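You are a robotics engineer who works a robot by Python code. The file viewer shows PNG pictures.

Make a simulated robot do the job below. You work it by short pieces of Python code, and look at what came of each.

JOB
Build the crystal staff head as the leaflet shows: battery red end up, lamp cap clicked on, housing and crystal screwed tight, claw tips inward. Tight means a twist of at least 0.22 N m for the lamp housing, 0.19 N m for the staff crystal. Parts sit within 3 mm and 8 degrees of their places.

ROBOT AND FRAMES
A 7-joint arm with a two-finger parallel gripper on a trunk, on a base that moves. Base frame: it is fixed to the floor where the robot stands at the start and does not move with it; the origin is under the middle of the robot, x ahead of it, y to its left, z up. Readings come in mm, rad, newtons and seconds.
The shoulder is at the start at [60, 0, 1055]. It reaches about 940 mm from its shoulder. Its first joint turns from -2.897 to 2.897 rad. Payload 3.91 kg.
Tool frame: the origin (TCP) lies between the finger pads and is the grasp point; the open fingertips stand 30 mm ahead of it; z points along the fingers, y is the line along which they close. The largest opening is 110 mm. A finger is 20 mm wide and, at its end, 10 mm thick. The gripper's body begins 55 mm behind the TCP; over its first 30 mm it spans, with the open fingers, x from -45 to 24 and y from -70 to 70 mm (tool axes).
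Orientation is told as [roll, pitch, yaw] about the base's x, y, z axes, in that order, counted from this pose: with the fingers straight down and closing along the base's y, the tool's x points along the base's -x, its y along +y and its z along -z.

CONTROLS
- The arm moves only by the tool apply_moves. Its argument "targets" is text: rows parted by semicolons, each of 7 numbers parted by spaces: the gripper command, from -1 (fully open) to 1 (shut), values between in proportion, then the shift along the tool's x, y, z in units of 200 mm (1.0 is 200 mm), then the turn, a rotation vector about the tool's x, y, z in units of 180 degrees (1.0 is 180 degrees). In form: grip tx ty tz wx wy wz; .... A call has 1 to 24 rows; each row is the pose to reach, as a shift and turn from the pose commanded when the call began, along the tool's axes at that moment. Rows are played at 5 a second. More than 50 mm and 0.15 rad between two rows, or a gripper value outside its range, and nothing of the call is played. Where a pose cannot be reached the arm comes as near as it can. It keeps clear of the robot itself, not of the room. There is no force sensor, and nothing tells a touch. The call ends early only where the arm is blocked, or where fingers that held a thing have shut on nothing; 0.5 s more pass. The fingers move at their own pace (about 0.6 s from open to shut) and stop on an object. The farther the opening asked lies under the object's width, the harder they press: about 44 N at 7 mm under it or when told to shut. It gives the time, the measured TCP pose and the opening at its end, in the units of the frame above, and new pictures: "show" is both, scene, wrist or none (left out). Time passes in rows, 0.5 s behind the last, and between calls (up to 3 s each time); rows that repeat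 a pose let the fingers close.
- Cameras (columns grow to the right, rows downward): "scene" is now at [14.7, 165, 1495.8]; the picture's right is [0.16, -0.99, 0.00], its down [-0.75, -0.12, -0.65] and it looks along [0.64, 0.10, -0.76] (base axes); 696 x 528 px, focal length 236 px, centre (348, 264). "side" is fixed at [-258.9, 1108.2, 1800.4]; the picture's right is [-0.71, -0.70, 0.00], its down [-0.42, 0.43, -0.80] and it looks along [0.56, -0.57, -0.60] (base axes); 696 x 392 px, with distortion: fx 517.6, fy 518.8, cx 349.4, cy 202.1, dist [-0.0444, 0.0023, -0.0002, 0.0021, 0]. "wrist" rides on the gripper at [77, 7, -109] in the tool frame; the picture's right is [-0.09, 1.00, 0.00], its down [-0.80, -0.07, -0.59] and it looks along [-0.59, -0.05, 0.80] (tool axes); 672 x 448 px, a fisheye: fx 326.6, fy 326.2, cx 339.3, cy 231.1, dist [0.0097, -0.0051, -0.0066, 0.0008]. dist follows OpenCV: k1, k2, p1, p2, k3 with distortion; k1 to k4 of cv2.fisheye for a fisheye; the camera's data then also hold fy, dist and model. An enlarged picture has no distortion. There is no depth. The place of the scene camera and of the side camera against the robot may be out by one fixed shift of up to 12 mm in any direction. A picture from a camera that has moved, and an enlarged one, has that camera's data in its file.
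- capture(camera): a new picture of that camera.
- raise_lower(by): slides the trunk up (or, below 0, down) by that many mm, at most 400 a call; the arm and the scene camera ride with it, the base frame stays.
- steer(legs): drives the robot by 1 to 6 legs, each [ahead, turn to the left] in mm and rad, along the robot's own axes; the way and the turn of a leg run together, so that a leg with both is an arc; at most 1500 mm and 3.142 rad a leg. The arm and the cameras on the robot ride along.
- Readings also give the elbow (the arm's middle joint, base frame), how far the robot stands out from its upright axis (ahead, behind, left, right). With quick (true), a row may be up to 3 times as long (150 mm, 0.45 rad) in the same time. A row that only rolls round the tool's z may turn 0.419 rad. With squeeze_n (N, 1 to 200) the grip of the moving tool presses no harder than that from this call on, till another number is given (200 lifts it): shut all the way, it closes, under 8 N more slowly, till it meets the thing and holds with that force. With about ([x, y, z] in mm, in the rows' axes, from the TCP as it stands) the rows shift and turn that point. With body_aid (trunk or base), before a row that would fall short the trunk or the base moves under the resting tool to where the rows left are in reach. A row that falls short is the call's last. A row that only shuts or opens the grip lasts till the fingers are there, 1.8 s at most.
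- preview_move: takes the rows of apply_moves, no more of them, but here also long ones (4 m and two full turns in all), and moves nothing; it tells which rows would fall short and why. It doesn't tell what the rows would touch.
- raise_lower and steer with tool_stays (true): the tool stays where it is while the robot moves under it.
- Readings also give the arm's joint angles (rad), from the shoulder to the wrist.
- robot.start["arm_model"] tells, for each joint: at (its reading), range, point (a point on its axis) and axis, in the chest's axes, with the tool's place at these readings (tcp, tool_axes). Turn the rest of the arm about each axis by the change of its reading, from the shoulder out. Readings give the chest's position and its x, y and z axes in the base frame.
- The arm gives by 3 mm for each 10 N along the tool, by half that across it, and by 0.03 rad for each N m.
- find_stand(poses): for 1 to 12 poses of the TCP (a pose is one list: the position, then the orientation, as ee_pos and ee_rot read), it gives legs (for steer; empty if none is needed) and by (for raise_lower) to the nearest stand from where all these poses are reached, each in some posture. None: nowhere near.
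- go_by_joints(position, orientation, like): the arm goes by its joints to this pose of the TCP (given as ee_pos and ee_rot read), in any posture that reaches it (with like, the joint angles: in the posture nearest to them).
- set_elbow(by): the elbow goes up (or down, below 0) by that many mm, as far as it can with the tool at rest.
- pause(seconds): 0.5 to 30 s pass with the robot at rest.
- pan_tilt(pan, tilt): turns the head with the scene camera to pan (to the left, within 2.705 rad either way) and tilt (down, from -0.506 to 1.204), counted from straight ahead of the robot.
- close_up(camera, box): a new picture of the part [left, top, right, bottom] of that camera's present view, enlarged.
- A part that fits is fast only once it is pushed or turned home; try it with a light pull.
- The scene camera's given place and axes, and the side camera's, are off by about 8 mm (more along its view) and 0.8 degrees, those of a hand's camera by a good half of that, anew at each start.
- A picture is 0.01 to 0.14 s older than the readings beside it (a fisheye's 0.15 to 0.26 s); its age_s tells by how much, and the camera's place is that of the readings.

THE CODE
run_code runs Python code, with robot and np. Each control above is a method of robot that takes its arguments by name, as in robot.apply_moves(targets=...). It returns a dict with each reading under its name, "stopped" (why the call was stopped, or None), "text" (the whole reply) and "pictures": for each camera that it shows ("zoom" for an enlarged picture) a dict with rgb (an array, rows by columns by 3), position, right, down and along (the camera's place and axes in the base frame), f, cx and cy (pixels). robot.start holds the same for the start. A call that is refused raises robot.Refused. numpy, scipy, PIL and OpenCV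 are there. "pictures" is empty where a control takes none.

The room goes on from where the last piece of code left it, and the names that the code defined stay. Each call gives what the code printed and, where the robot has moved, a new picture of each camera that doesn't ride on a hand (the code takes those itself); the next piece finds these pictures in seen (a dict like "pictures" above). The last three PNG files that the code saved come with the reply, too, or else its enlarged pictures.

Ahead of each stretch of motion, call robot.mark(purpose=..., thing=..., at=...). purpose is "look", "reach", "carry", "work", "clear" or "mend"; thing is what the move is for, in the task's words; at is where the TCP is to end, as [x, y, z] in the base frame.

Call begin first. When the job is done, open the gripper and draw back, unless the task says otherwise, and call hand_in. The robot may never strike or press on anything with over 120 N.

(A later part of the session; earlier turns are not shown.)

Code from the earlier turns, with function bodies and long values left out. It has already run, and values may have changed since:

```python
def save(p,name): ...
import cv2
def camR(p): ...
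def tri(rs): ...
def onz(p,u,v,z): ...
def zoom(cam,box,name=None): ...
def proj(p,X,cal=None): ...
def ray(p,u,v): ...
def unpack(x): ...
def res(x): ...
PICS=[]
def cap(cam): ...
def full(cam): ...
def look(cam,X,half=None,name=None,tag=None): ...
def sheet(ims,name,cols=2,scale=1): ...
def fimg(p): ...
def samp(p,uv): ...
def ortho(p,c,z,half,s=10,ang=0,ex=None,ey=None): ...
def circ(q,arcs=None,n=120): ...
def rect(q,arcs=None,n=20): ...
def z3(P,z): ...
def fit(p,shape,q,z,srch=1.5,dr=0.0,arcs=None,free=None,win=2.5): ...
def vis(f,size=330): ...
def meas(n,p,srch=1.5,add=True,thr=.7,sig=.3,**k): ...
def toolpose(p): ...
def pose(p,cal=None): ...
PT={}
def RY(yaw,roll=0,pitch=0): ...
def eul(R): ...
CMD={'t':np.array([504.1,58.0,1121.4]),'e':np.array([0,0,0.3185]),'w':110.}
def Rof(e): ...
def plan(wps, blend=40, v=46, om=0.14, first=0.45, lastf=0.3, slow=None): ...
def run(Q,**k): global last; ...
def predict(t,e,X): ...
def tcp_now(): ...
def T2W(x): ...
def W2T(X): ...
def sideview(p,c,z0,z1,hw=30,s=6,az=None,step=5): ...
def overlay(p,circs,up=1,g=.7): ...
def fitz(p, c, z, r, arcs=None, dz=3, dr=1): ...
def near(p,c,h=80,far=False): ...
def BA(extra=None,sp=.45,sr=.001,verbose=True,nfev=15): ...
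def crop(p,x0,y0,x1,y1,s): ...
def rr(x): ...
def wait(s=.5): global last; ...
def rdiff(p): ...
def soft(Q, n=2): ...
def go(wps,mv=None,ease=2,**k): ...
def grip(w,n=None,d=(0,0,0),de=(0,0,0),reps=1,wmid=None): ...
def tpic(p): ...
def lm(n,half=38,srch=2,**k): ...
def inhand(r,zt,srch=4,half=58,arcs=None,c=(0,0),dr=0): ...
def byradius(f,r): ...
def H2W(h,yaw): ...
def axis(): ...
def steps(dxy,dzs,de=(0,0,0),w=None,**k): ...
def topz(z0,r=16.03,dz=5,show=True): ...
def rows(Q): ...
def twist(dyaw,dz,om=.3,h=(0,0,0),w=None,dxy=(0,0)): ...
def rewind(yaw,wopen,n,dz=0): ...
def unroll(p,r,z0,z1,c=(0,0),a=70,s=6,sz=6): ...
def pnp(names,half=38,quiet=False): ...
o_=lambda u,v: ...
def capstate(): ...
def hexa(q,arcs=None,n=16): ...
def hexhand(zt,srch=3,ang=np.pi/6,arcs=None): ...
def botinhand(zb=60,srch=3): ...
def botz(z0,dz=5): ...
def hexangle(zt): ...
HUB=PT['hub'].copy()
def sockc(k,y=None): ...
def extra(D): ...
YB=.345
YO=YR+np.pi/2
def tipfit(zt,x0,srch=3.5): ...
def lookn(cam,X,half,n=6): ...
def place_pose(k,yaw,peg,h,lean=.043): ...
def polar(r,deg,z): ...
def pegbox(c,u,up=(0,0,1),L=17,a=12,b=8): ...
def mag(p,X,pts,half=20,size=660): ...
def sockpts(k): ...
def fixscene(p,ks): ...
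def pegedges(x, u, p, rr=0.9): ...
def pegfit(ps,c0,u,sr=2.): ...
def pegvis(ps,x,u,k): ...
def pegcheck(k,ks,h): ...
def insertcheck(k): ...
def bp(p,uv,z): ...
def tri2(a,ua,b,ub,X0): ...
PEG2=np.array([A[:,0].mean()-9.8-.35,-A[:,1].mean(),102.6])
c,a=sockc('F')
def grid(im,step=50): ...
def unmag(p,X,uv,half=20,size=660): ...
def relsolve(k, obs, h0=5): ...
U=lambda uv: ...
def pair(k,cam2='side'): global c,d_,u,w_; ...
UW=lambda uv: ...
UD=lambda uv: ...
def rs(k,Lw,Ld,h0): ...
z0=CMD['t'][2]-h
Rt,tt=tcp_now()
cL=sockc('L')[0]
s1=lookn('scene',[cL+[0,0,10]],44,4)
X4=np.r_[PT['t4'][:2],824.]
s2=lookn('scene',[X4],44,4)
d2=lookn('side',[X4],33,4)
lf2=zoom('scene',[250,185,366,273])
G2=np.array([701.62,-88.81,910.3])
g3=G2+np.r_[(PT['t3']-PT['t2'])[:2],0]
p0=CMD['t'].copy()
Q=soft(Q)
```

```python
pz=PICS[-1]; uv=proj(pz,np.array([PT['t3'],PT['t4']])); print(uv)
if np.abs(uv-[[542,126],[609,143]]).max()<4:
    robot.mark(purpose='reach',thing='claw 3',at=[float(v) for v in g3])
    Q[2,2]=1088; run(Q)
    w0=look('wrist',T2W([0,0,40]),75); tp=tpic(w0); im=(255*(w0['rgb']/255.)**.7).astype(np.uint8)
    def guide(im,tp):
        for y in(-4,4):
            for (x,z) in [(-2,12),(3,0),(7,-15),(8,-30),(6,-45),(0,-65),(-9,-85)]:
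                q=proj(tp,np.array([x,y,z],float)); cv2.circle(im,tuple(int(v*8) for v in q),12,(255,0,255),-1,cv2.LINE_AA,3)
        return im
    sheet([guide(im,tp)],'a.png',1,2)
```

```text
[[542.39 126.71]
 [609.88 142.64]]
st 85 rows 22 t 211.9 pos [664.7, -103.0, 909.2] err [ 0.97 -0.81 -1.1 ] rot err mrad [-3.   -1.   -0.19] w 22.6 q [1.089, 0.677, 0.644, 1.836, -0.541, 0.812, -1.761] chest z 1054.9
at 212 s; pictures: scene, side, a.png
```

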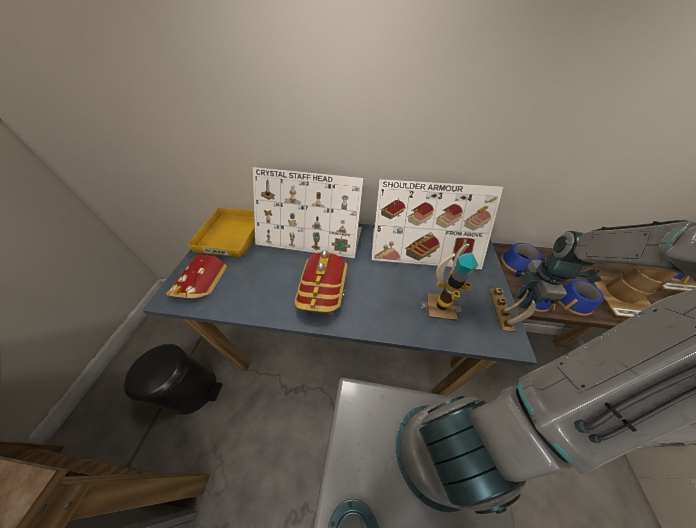

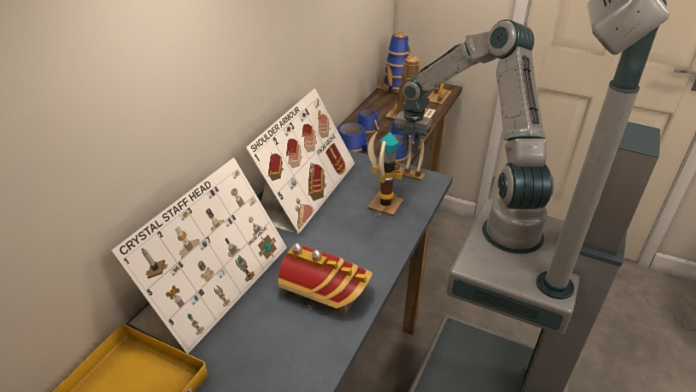

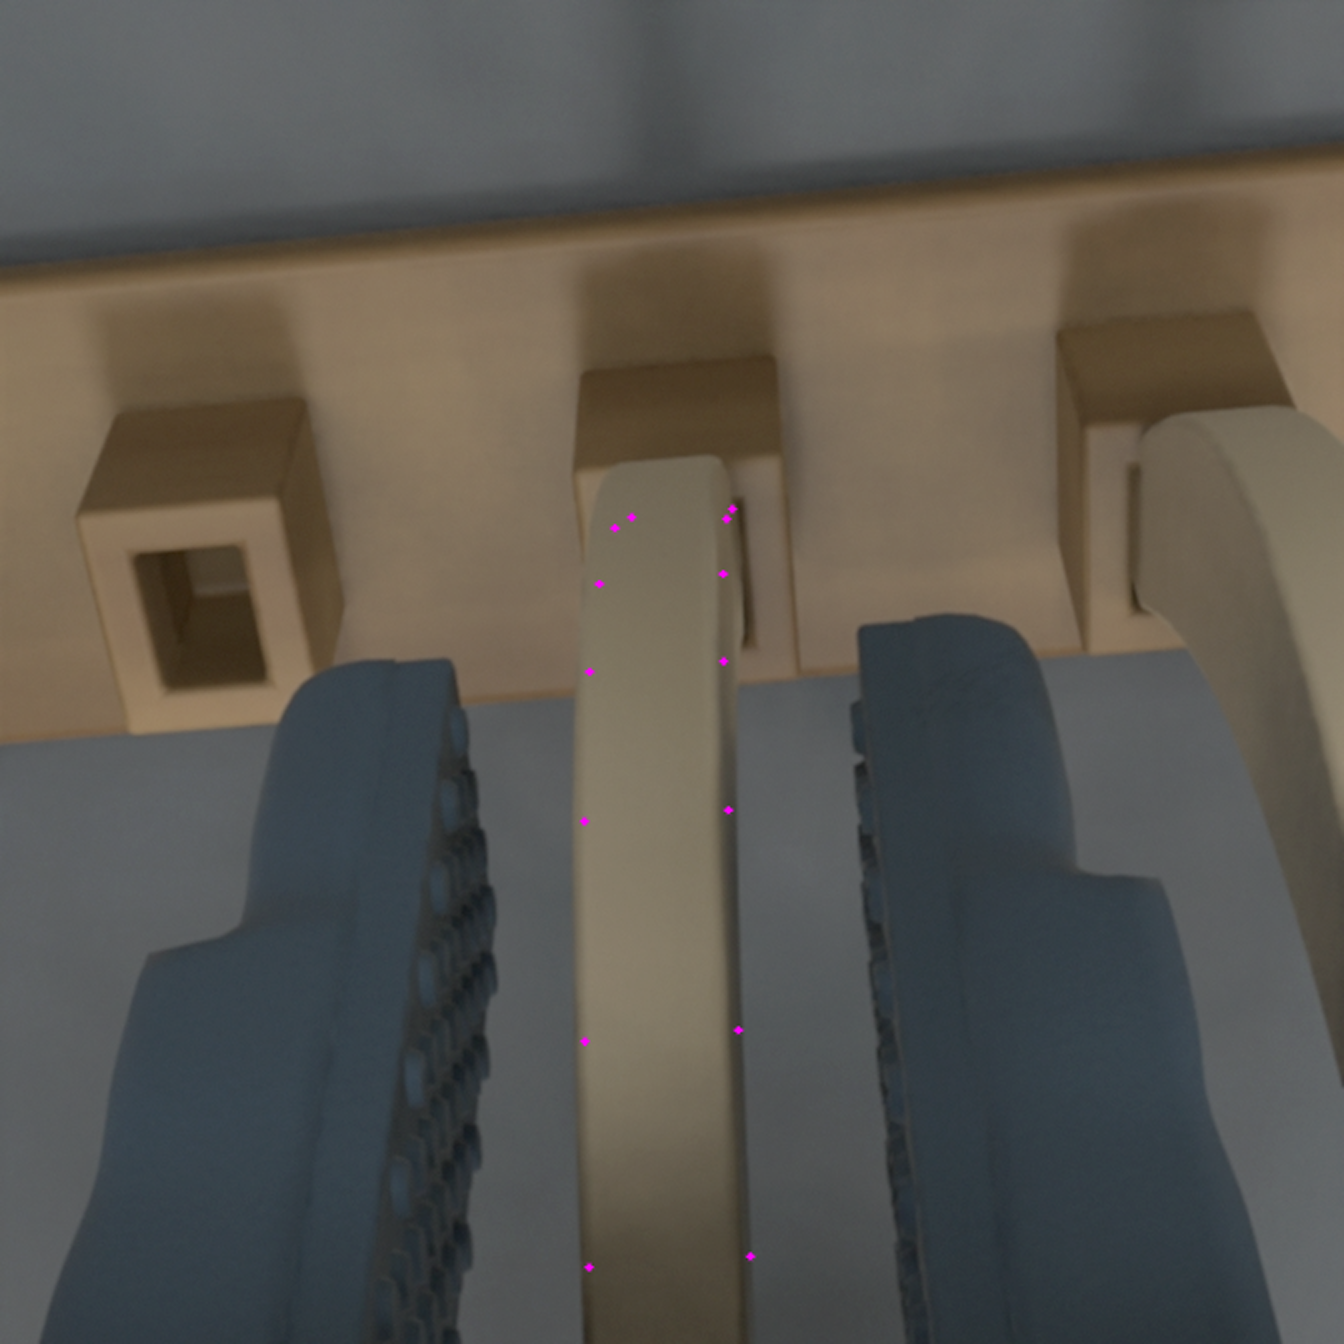

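```python
grip(0,28,reps=2)
w0=look('wrist',T2W([0,0,60]),60)
sheet([grid(cv2.resize((255*(w0['rgb']/255.)**.7).astype(np.uint8),None,fx=2,fy=2,interpolation=cv2.INTER_CUBIC),100)],'a.png',1)
```

```text
st 86 rows 2 t 213.0 pos [664.7, -103.1, 909.1] err [ 0.97 -0.91 -1.2 ] rot err mrad [-3.   -1.   -0.19] w 7.5 q [1.089, 0.677, 0.644, 1.834, -0.541, 0.812, -1.761] chest z 1054.9
at 213 s; pictures: scene, side, a.png
```

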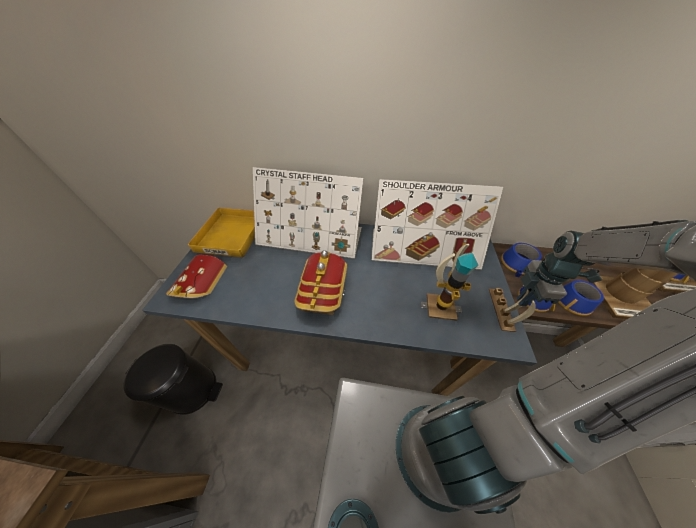

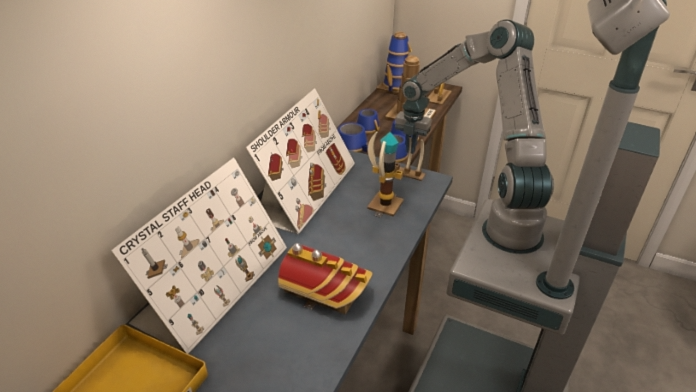

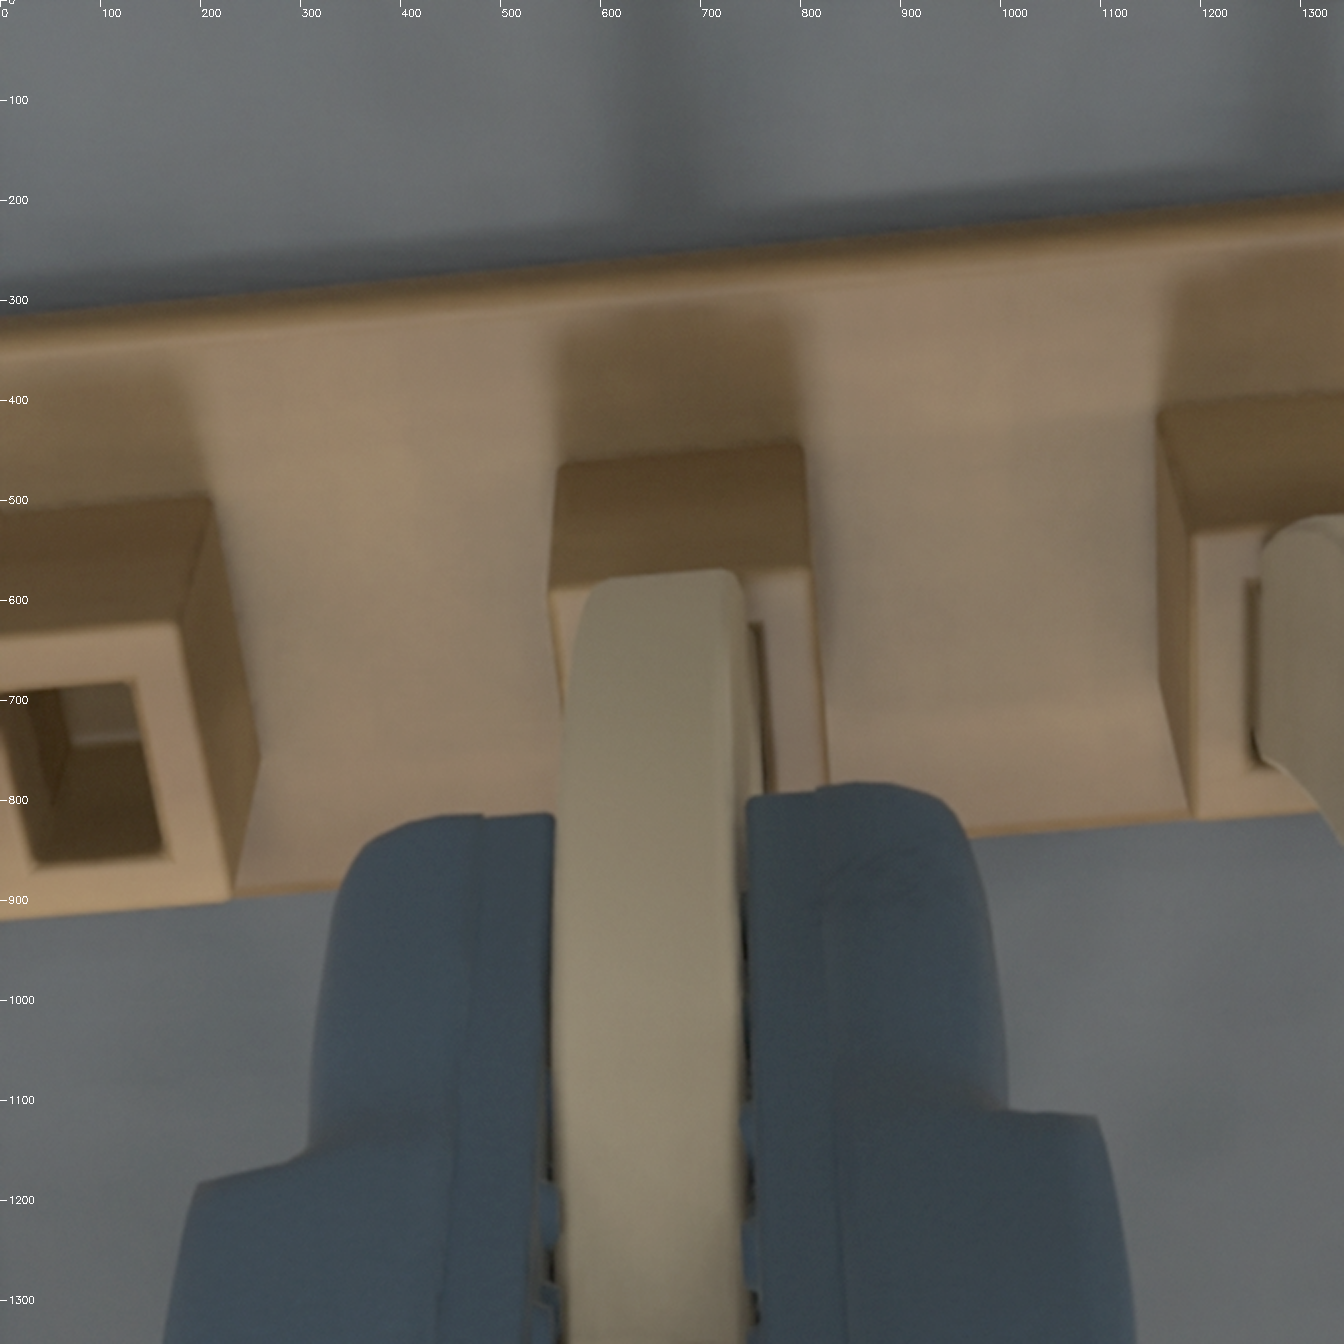

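```python
tp0=tpic(w0); A=np.array([bp(tp0,(np.array(q)+.5)/2-.5,-86) for q in [(547,590),(811,567)]])
PEG3=np.array([A[:,0].mean()-9.8-.35-.5,-A[:,1].mean()+.15,102.6]); print(PEG3)
t,e=place_pose('N',YB,PEG3,3.8); t=t-[.8,-.1,0]
c,a=sockc('N'); u=np.array([np.cos(a),np.sin(a),0]); p0=CMD['t'].copy()
Q=plan([(p0+[0,0,70],YO,0),(polar(118,-88,1050),YO-.5,0),(polar(92,-140,1070),YB+.3,0),(t+8*u+[0,0,28],e,0),(t,e,0)],blend=[32,50,35,16],slow=[(30,11),(-16,12)])
Q=soft(Q); print(len(Q))
CL=np.array([[-14,0,-32],[-4,0,-12],[2,0,0],[7,0,20],[7,0,45],[0,0,68],[-8,0,85],[-9,0,103],[-21,0,103],[-21,0,85],[-9,0,45]],float)
CLd=np.concatenate([np.linspace(CL[i],CL[i+1],5) for i in range(len(CL)-1)])
FG=np.array([[x,y,z] for x in(-10,10) for (y0,z) in((15,30),(22,5),(28,-25),(35,-55)) for y in(-y0,y0)],float)
g4=G2+np.r_[(PT['t4']-PT['t2'])[:2],0]; C4=g4+CLd@RY(YO).T
def clear(Q,others):
    for q in Q:
        P=q[:3]+np.r_[CLd,FG]@Rof(q[3:6]).T
        print(np.round(q[[0,1,2,5]],2),'claws',np.linalg.norm(P[:,None]-others[None],axis=2).min().round(),'axis',np.linalg.norm(P[P[:,2]<1070][:,:2]-HUB[:2],axis=1).min().round(),'peg z',P[:,2].min().round())
def seated(k):
    yy=sockc(k)[1]+np.pi; tt,ee=place_pose(k,yy,PEG2,-17,lean=0); return tt+CLd@Rof(ee).T
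clear(Q,np.r_[C4,seated('L'),seated('F')])
print(robot.preview_move(targets=rows(Q))['text'])
```

```text
[-15.78   0.12 102.6 ]
21
[ 663.73 -102.19  914.75    1.91] claws 12.0 axis 193.0 peg z 812.0
[ 663.73 -102.19  922.79    1.91] claws 14.0 axis 193.0 peg z 820.0
[ 663.73 -102.19  933.24    1.91] claws 18.0 axis 193.0 peg z 830.0
[ 663.39 -101.76  957.13    1.91] claws 21.0 axis 192.0 peg z 854.0
[650.6  -85.78 993.51   1.82] claws 27.0 axis 173.0 peg z 891.0
[ 632.65  -63.36 1012.59    1.68] claws 40.0 axis 147.0 peg z 910.0
[ 615.01  -41.68 1030.31    1.55] claws 64.0 axis 122.0 peg z 927.0
[ 599.21  -24.53 1042.39    1.41] claws 87.0 axis 104.0 peg z 939.0
[ 584.67  -10.5  1050.61    1.28] claws 105.0 axis 90.0 peg z 948.0
[ 570.93    1.58 1056.38    1.15] claws 99.0 axis 80.0 peg z 953.0
[ 557.76   12.27 1060.43    1.01] claws 97.0 axis 73.0 peg z 957.0
[ 544.92   22.57 1063.89    0.88] claws 96.0 axis 70.0 peg z 961.0
[ 534.54   33.78 1067.01    0.75] claws 91.0 axis 67.0 peg z 964.0
[ 528.8    46.7  1069.47    0.61] claws 84.0 axis 63.0 peg z 966.0
[ 531.3    62.63 1070.78    0.48] claws 71.0 axis 53.0 peg z 967.0
[ 540.48   80.18 1063.2     0.35] claws 49.0 axis 38.0 peg z 959.0
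[ 543.93   82.35 1052.1     0.34] claws 45.0 axis 34.0 peg z 948.0
[ 545.43   82.89 1046.49    0.34] claws 44.0 axis 33.0 peg z 943.0
[ 546.1    83.13 1044.02    0.34] claws 42.0 axis 32.0 peg z 940.0
[ 546.26   83.18 1043.44    0.34] claws 42.0 axis 32.0 peg z 940.0
[ 546.26   83.19 1043.41    0.34] claws 42.0 axis 32.0 peg z 940.0
every row is in reach
at 213 s; pictures: scene, side
```

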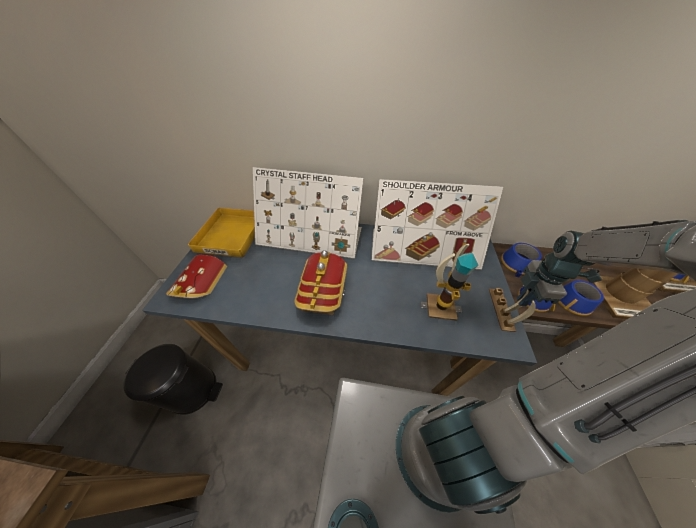

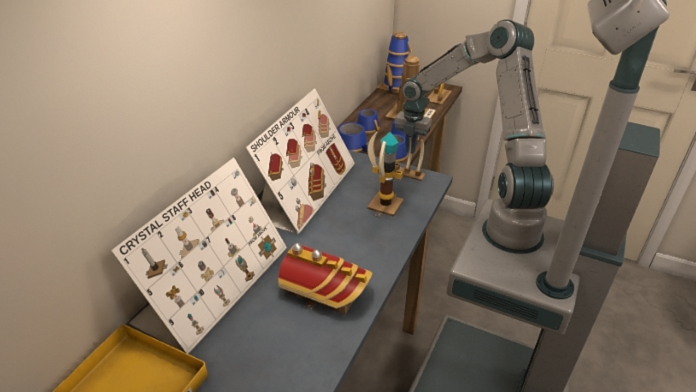

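```python
robot.mark(purpose='carry',thing='claw 3',at=[float(t[0]),float(t[1]),1022.0])
run(Q)
pair('N'); Rt,tt=tcp_now(); print(tt+Rt@PEG3,c)
```

```text
st 87 rows 21 t 217.3 pos [547.0, 81.9, 1042.8] err [ 0.74 -1.29 -0.61] rot err mrad [ 3. -2. -2.] w 7.5 q [0.902, 0.12, 0.752, 2.133, -0.106, 0.963, -0.115] chest z 1054.9
[558.26  86.29 940.07] [557.71  87.04 936.42]
at 217 s; pictures: scene, side, a.png
```

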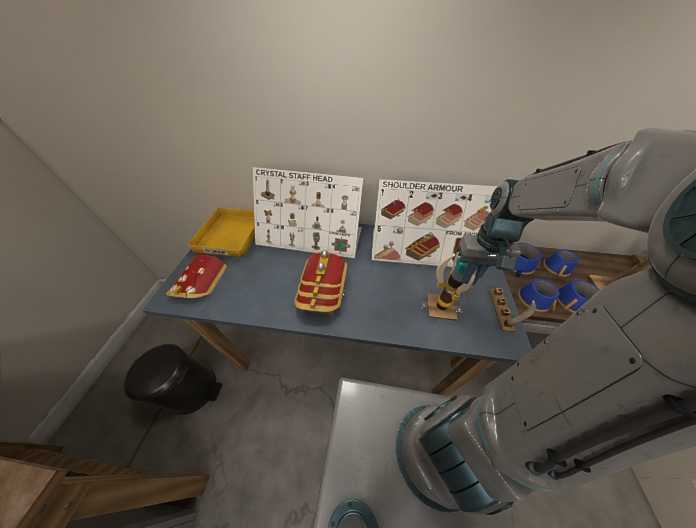

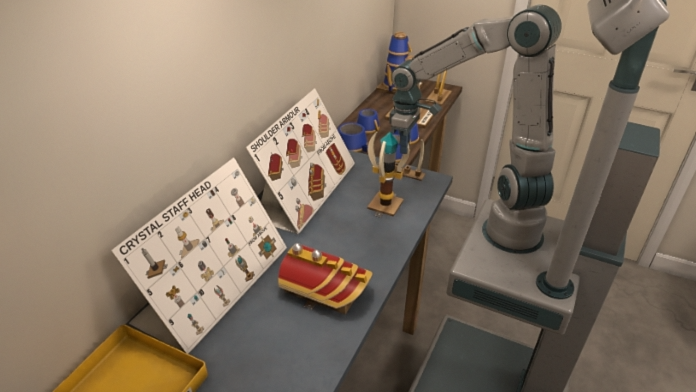

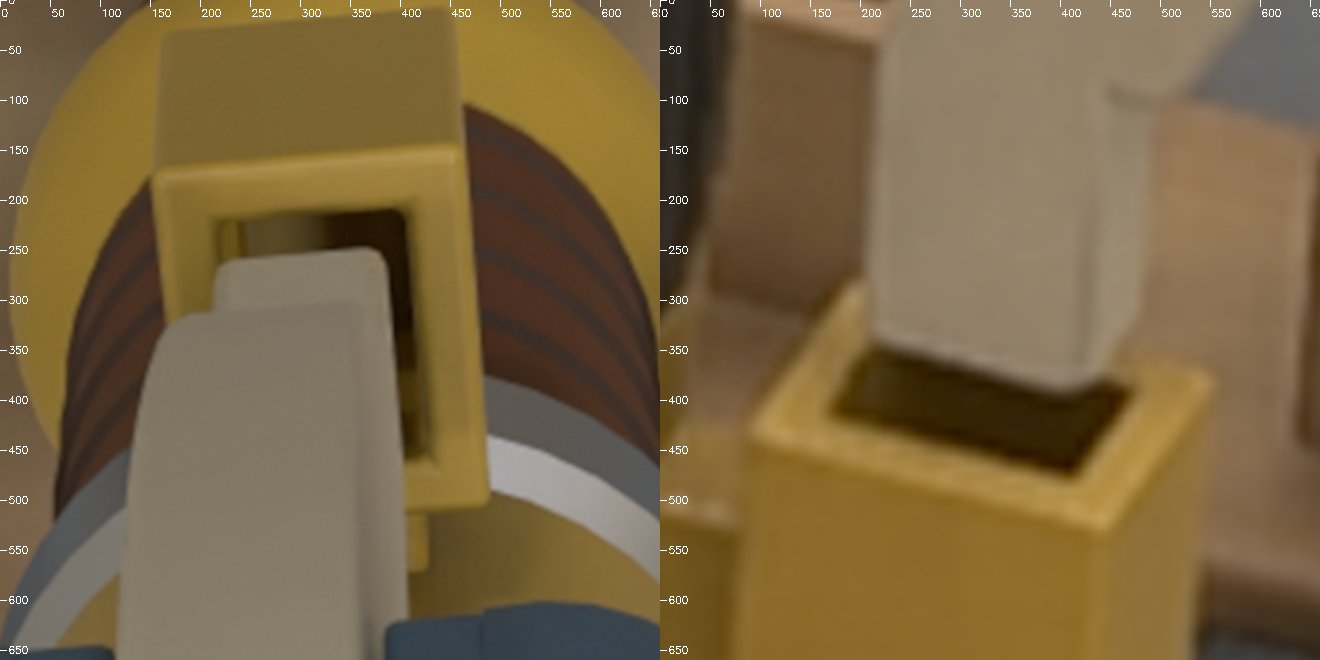

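```python
need,h=rs('N',[('o',(1,1),(151,174)),('o',(1,-1),(465,145)),('o',(-1,-1),(491,504)),('p',(1,1),(213,261)),('p',(1,-1),(386,246))],
 [('i',(-1,-1),(165,413)),('i',(1,-1),(414,478)),('o',(-1,-1),(88,432)),('o',(1,-1),(443,529)),('o',(1,1),(558,372)),('p',(-1,-1),(203,340)),('p',(1,-1),(422,397)),('p',(1,1),(484,312))],4.3); print(need,h)
```

```text
du,dv,h [0.42 0.67 4.19] shifts [-0.24  0.66 -0.15  0.17] res [ 0.09 -0.1  -0.06 -0.01 -0.02  0.2   0.08 -0.05 -0.1  -0.04  0.09  0.1  -0.09  0.06 -0.11 -0.03  0.25 -0.12 -0.07  0.04 -0.4  -0.17  0.24  0.01  0.08  0.11
 -0.01]
[ 0.17  0.78 -0.  ] 4.189106184752647
at 217 s; pictures: none, as the robot has not moved
```

```python
steps((.1,.72),[-1.9,-2.8,-2.8])
pair('N'); Rt,tt=tcp_now(); print(tt+Rt@PEG3,c)
```

```text
st 88 rows 3 t 218.0 pos [548.1, 81.6, 1040.7] err [ 1.74 -2.31  0.09] rot err mrad [2. 0. 2.] w 7.5 q [0.901, 0.124, 0.75, 2.136, -0.11, 0.958, -0.11] chest z 1054.9
[558.27  86.69 937.01] [557.71  87.04 936.42]
at 218 s; pictures: scene, side, a.png
```

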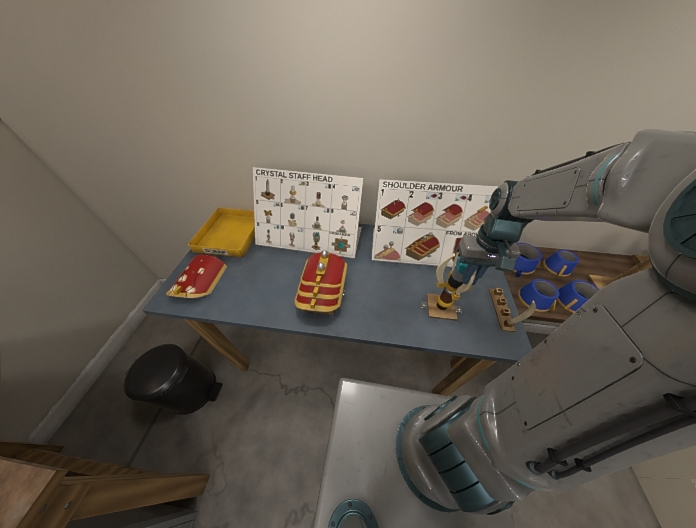

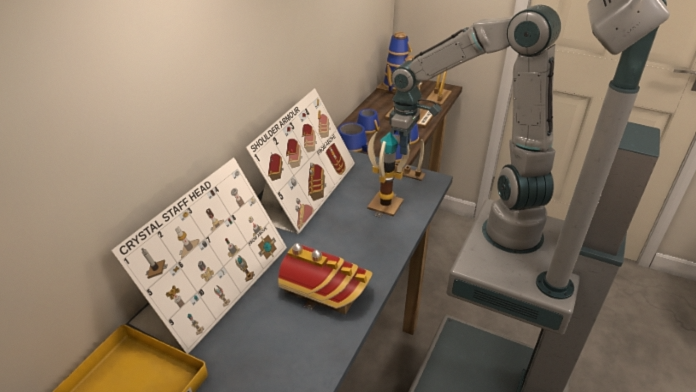

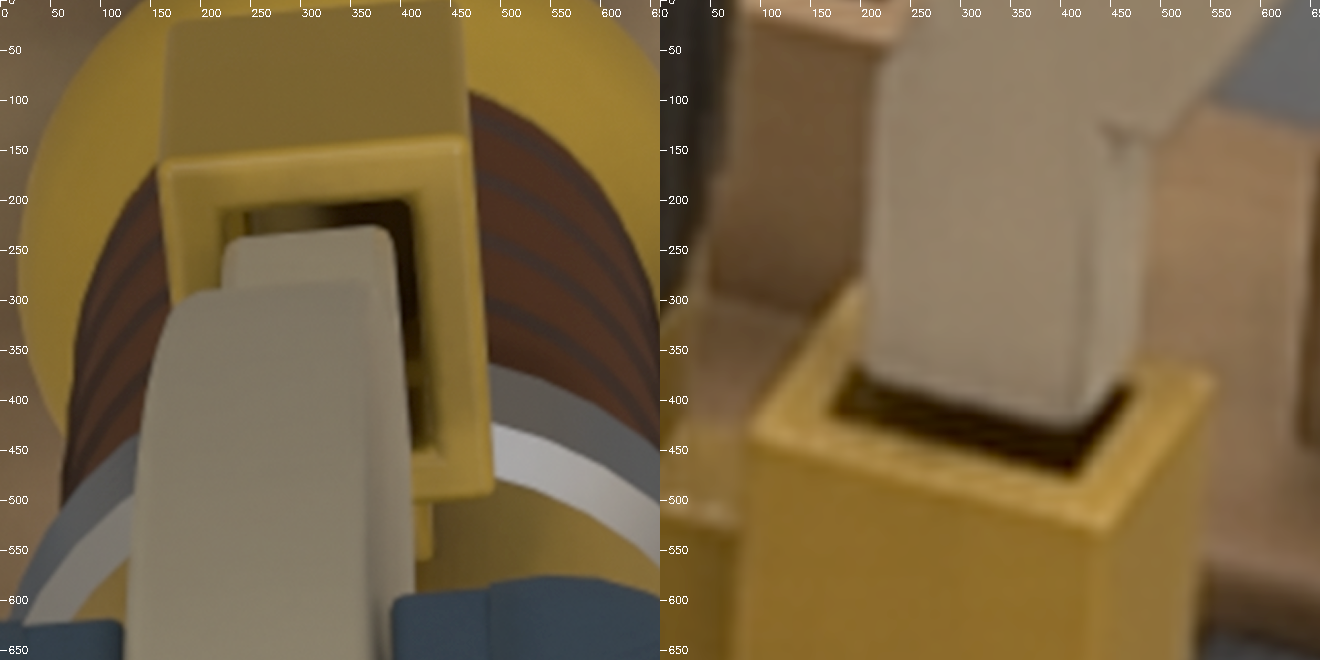

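```python
need,h=rs('N',[('o',(1,1),(157,164)),('o',(1,-1),(471,136)),('o',(-1,-1),(496,494)),('p',(1,1),(222,238)),('p',(1,-1),(392,223))],
 [('i',(-1,-1),(165,413)),('i',(1,-1),(414,478)),('o',(-1,-1),(88,432)),('o',(1,-1),(443,529)),('o',(1,1),(558,372)),('p',(-1,-1),(198,375)),('p',(1,-1),(417,433)),('p',(1,1),(479,348))],1.6); print(need,h)
```

```text
du,dv,h [0.3  0.61 2.13] shifts [ 0.05  0.2  -0.14  0.17] res [ 0.08 -0.06 -0.07 -0.01  0.02  0.22  0.03 -0.09 -0.06 -0.06  0.1   0.1  -0.08  0.07 -0.09 -0.02  0.27 -0.11 -0.06  0.04 -0.41 -0.15  0.21 -0.02  0.06  0.09
  0.05]
[ 0.08  0.68 -0.  ] 2.127109402620787
at 218 s; pictures: none, as the robot has not moved
```

```python
z0=CMD['t'][2]-h
steps((0,.62),[-.2,-.8,-2,-3.6,-5,-5.3])
pair('N'); Rt,tt=tcp_now(); print(tt+Rt@PEG3, eul(Rt), 'expected h',CMD['t'][2]-z0)
```

```text
st 89 rows 6 t 219.4 pos [547.3, 84.2, 1036.3] err [ 0.94 -0.33  0.99] rot err mrad [ 0.  0. -3.] w 7.5 q [0.953, 0.145, 0.819, 2.143, -0.136, 0.944, -0.08] chest z 1054.9
[559.31  87.92 932.57] [0.   0.04 0.34] expected h -3.172890597379137
at 219 s; pictures: scene, side, a.png
```

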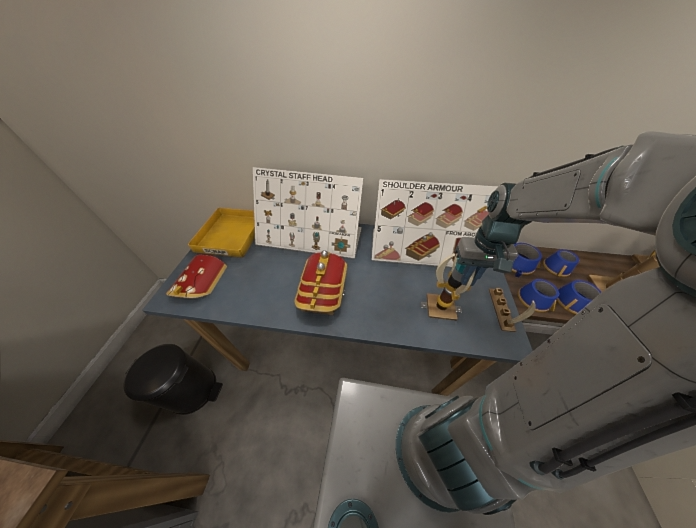

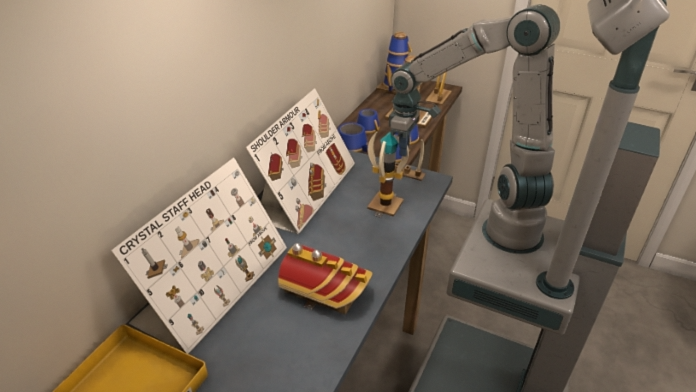

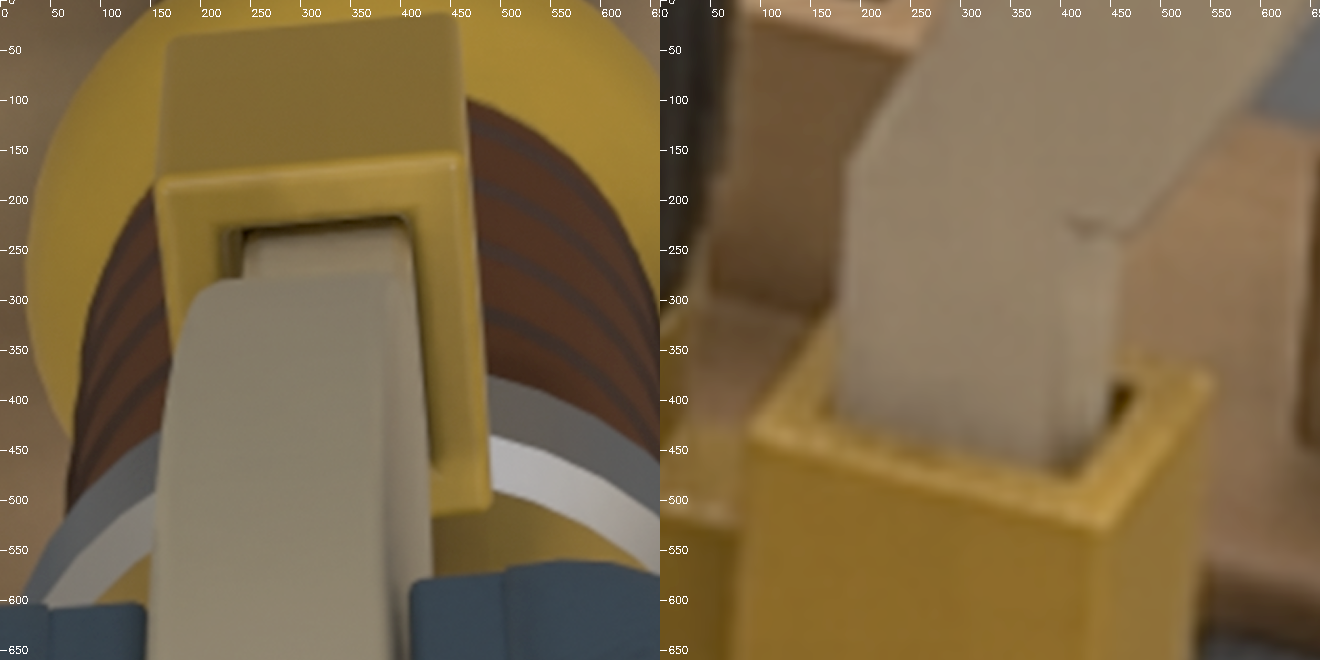

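```python
robot.mark(purpose='work',thing='claw 3',at=[float(CMD['t'][0]),float(CMD['t'][1]),1022.0])
steps((-.2,-.3),[-3.5,-8,-12,-15,-17.3,-17.3])
pair('N'); Rt,tt=tcp_now(); print(tt+Rt@PEG3, eul(Rt), 'expected h',CMD['t'][2]-z0)
```

```text
st 90 rows 6 t 220.6 pos [548.0, 83.5, 1021.4] err [ 1.84 -0.73  3.39] rot err mrad [ 2. -6.  0.] w 7.5 q [0.937, 0.173, 0.806, 2.162, -0.164, 0.906, -0.056] chest z 1055.2
[557.52  87.09 919.09] [0.   0.04 0.34] expected h -20.47289059737909
at 221 s; pictures: scene, side, a.png
```

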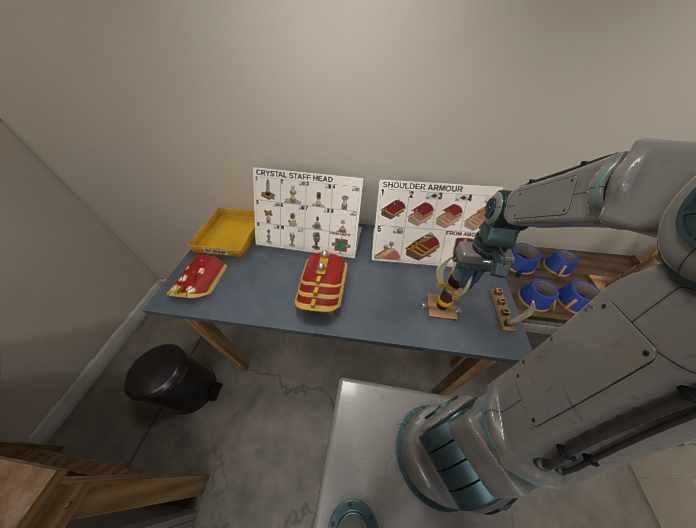

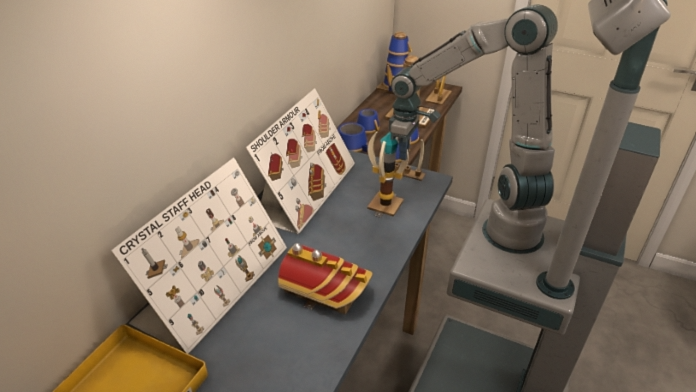

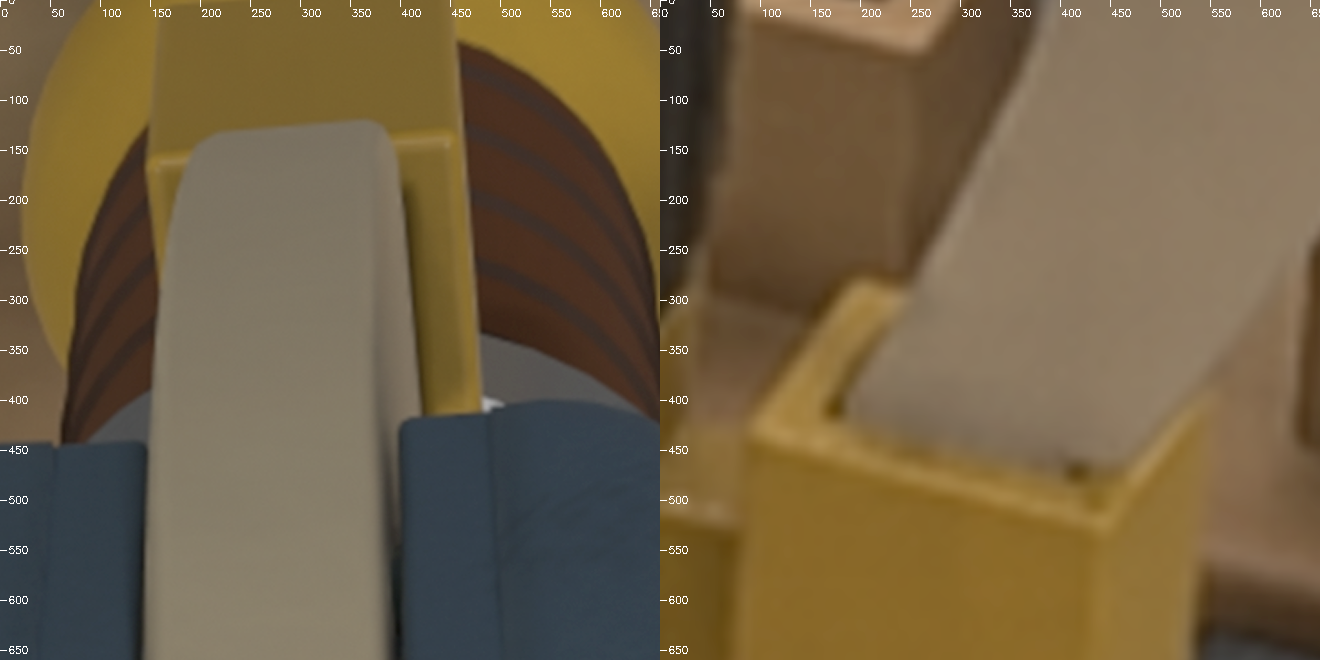

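```python
robot.mark(purpose='clear',thing='claw 3',at=[float(CMD['t'][0]),float(CMD['t'][1]),1115.0])
grip(26,d=(0,0,3.8))
p0=CMD['t'].copy(); g4=G2+np.r_[(PT['t4']-PT['t2'])[:2],0]+H2W([-.5,0,0],YO)
Q=plan([([p0[0],p0[1],1118],CMD['e'],26),([579,2,1108],None,26),([g4[0],g4[1],1025],YO,26),(g4,YO,22)],blend=[24,50,36],slow=[(20,16),(-70,24)])
Q=soft(Q); print(len(Q)); print(np.round(Q[:7],2))
print(robot.preview_move(targets=rows(Q[:24]))['text'])
pz=look('side',[c+[0,0,60]],33); print(proj(pz,PT['t4']))
sheet([pz,full('wrist')],'a.png')
```

```text
st 91 rows 2 t 221.4 pos [545.8, 82.4, 1020.0] err [-0.36 -1.83 -1.81] rot err mrad [ 3.  2. -1.] w 25.6 q [0.935, 0.171, 0.806, 2.164, -0.162, 0.908, -0.056] chest z 1054.9
22
[[ 546.16   84.23 1028.45    0.      0.04    0.34   26.  ]
 [ 546.16   84.23 1040.53    0.      0.04    0.34   26.  ]
 [ 546.16   84.23 1084.85    0.      0.04    0.34   26.  ]
 [ 550.91   72.34 1114.83    0.      0.04    0.43   26.  ]
 [ 558.55   53.2  1114.23    0.      0.04    0.56   26.  ]
 [ 566.16   34.16 1111.64    0.      0.03    0.7    26.  ]
 [ 573.51   15.77 1107.1     0.      0.03    0.84   26.  ]]
every row is in reach
[473.58 107.14]
at 221 s; pictures: scene, side, a.png
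```

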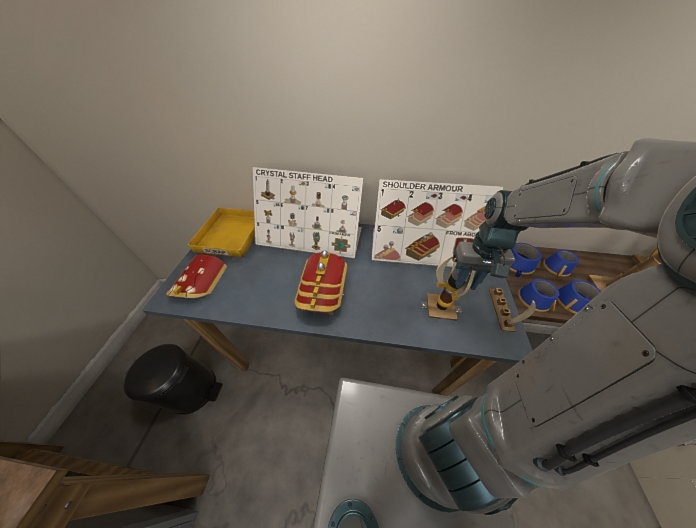

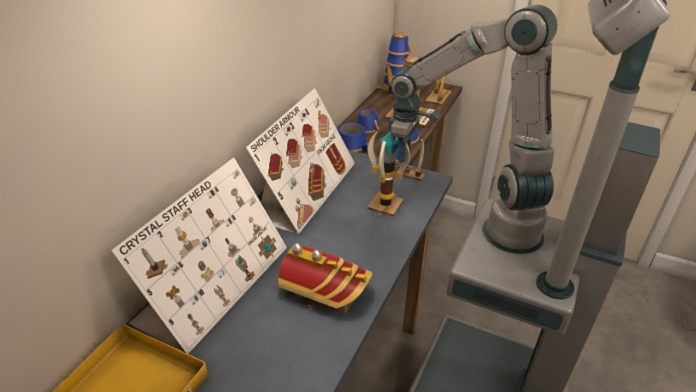

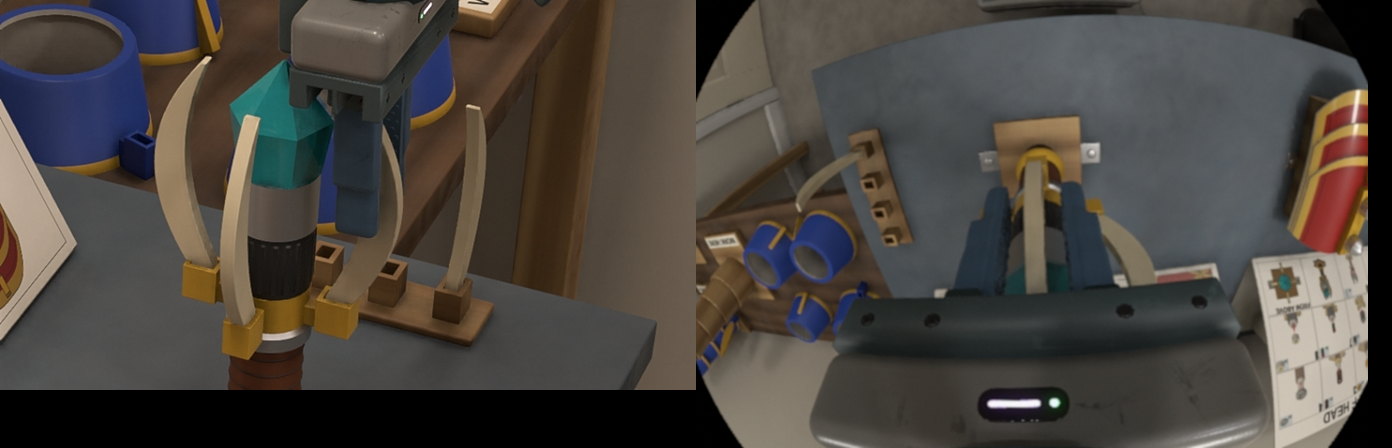

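```python
robot.mark(purpose='reach',thing='claw 4',at=[float(v) for v in g4])
Q[2,2]=1088; run(Q)
w0=look('wrist',T2W([0,0,40]),75); tp=tpic(w0); im=(255*(w0['rgb']/255.)**.7).astype(np.uint8)
sheet([guide(im,tp)],'a.png',1,2)
```

```text
st 92 rows 22 t 225.9 pos [626.4, -114.9, 910.4] err [0.47 0.26 0.1 ] rot err mrad [2.   4.   1.81] w 22.6 q [1.159, 0.611, 0.644, 1.951, -0.532, 0.754, -1.798] chest z 1054.6
at 226 s; pictures: scene, side, a.png
```

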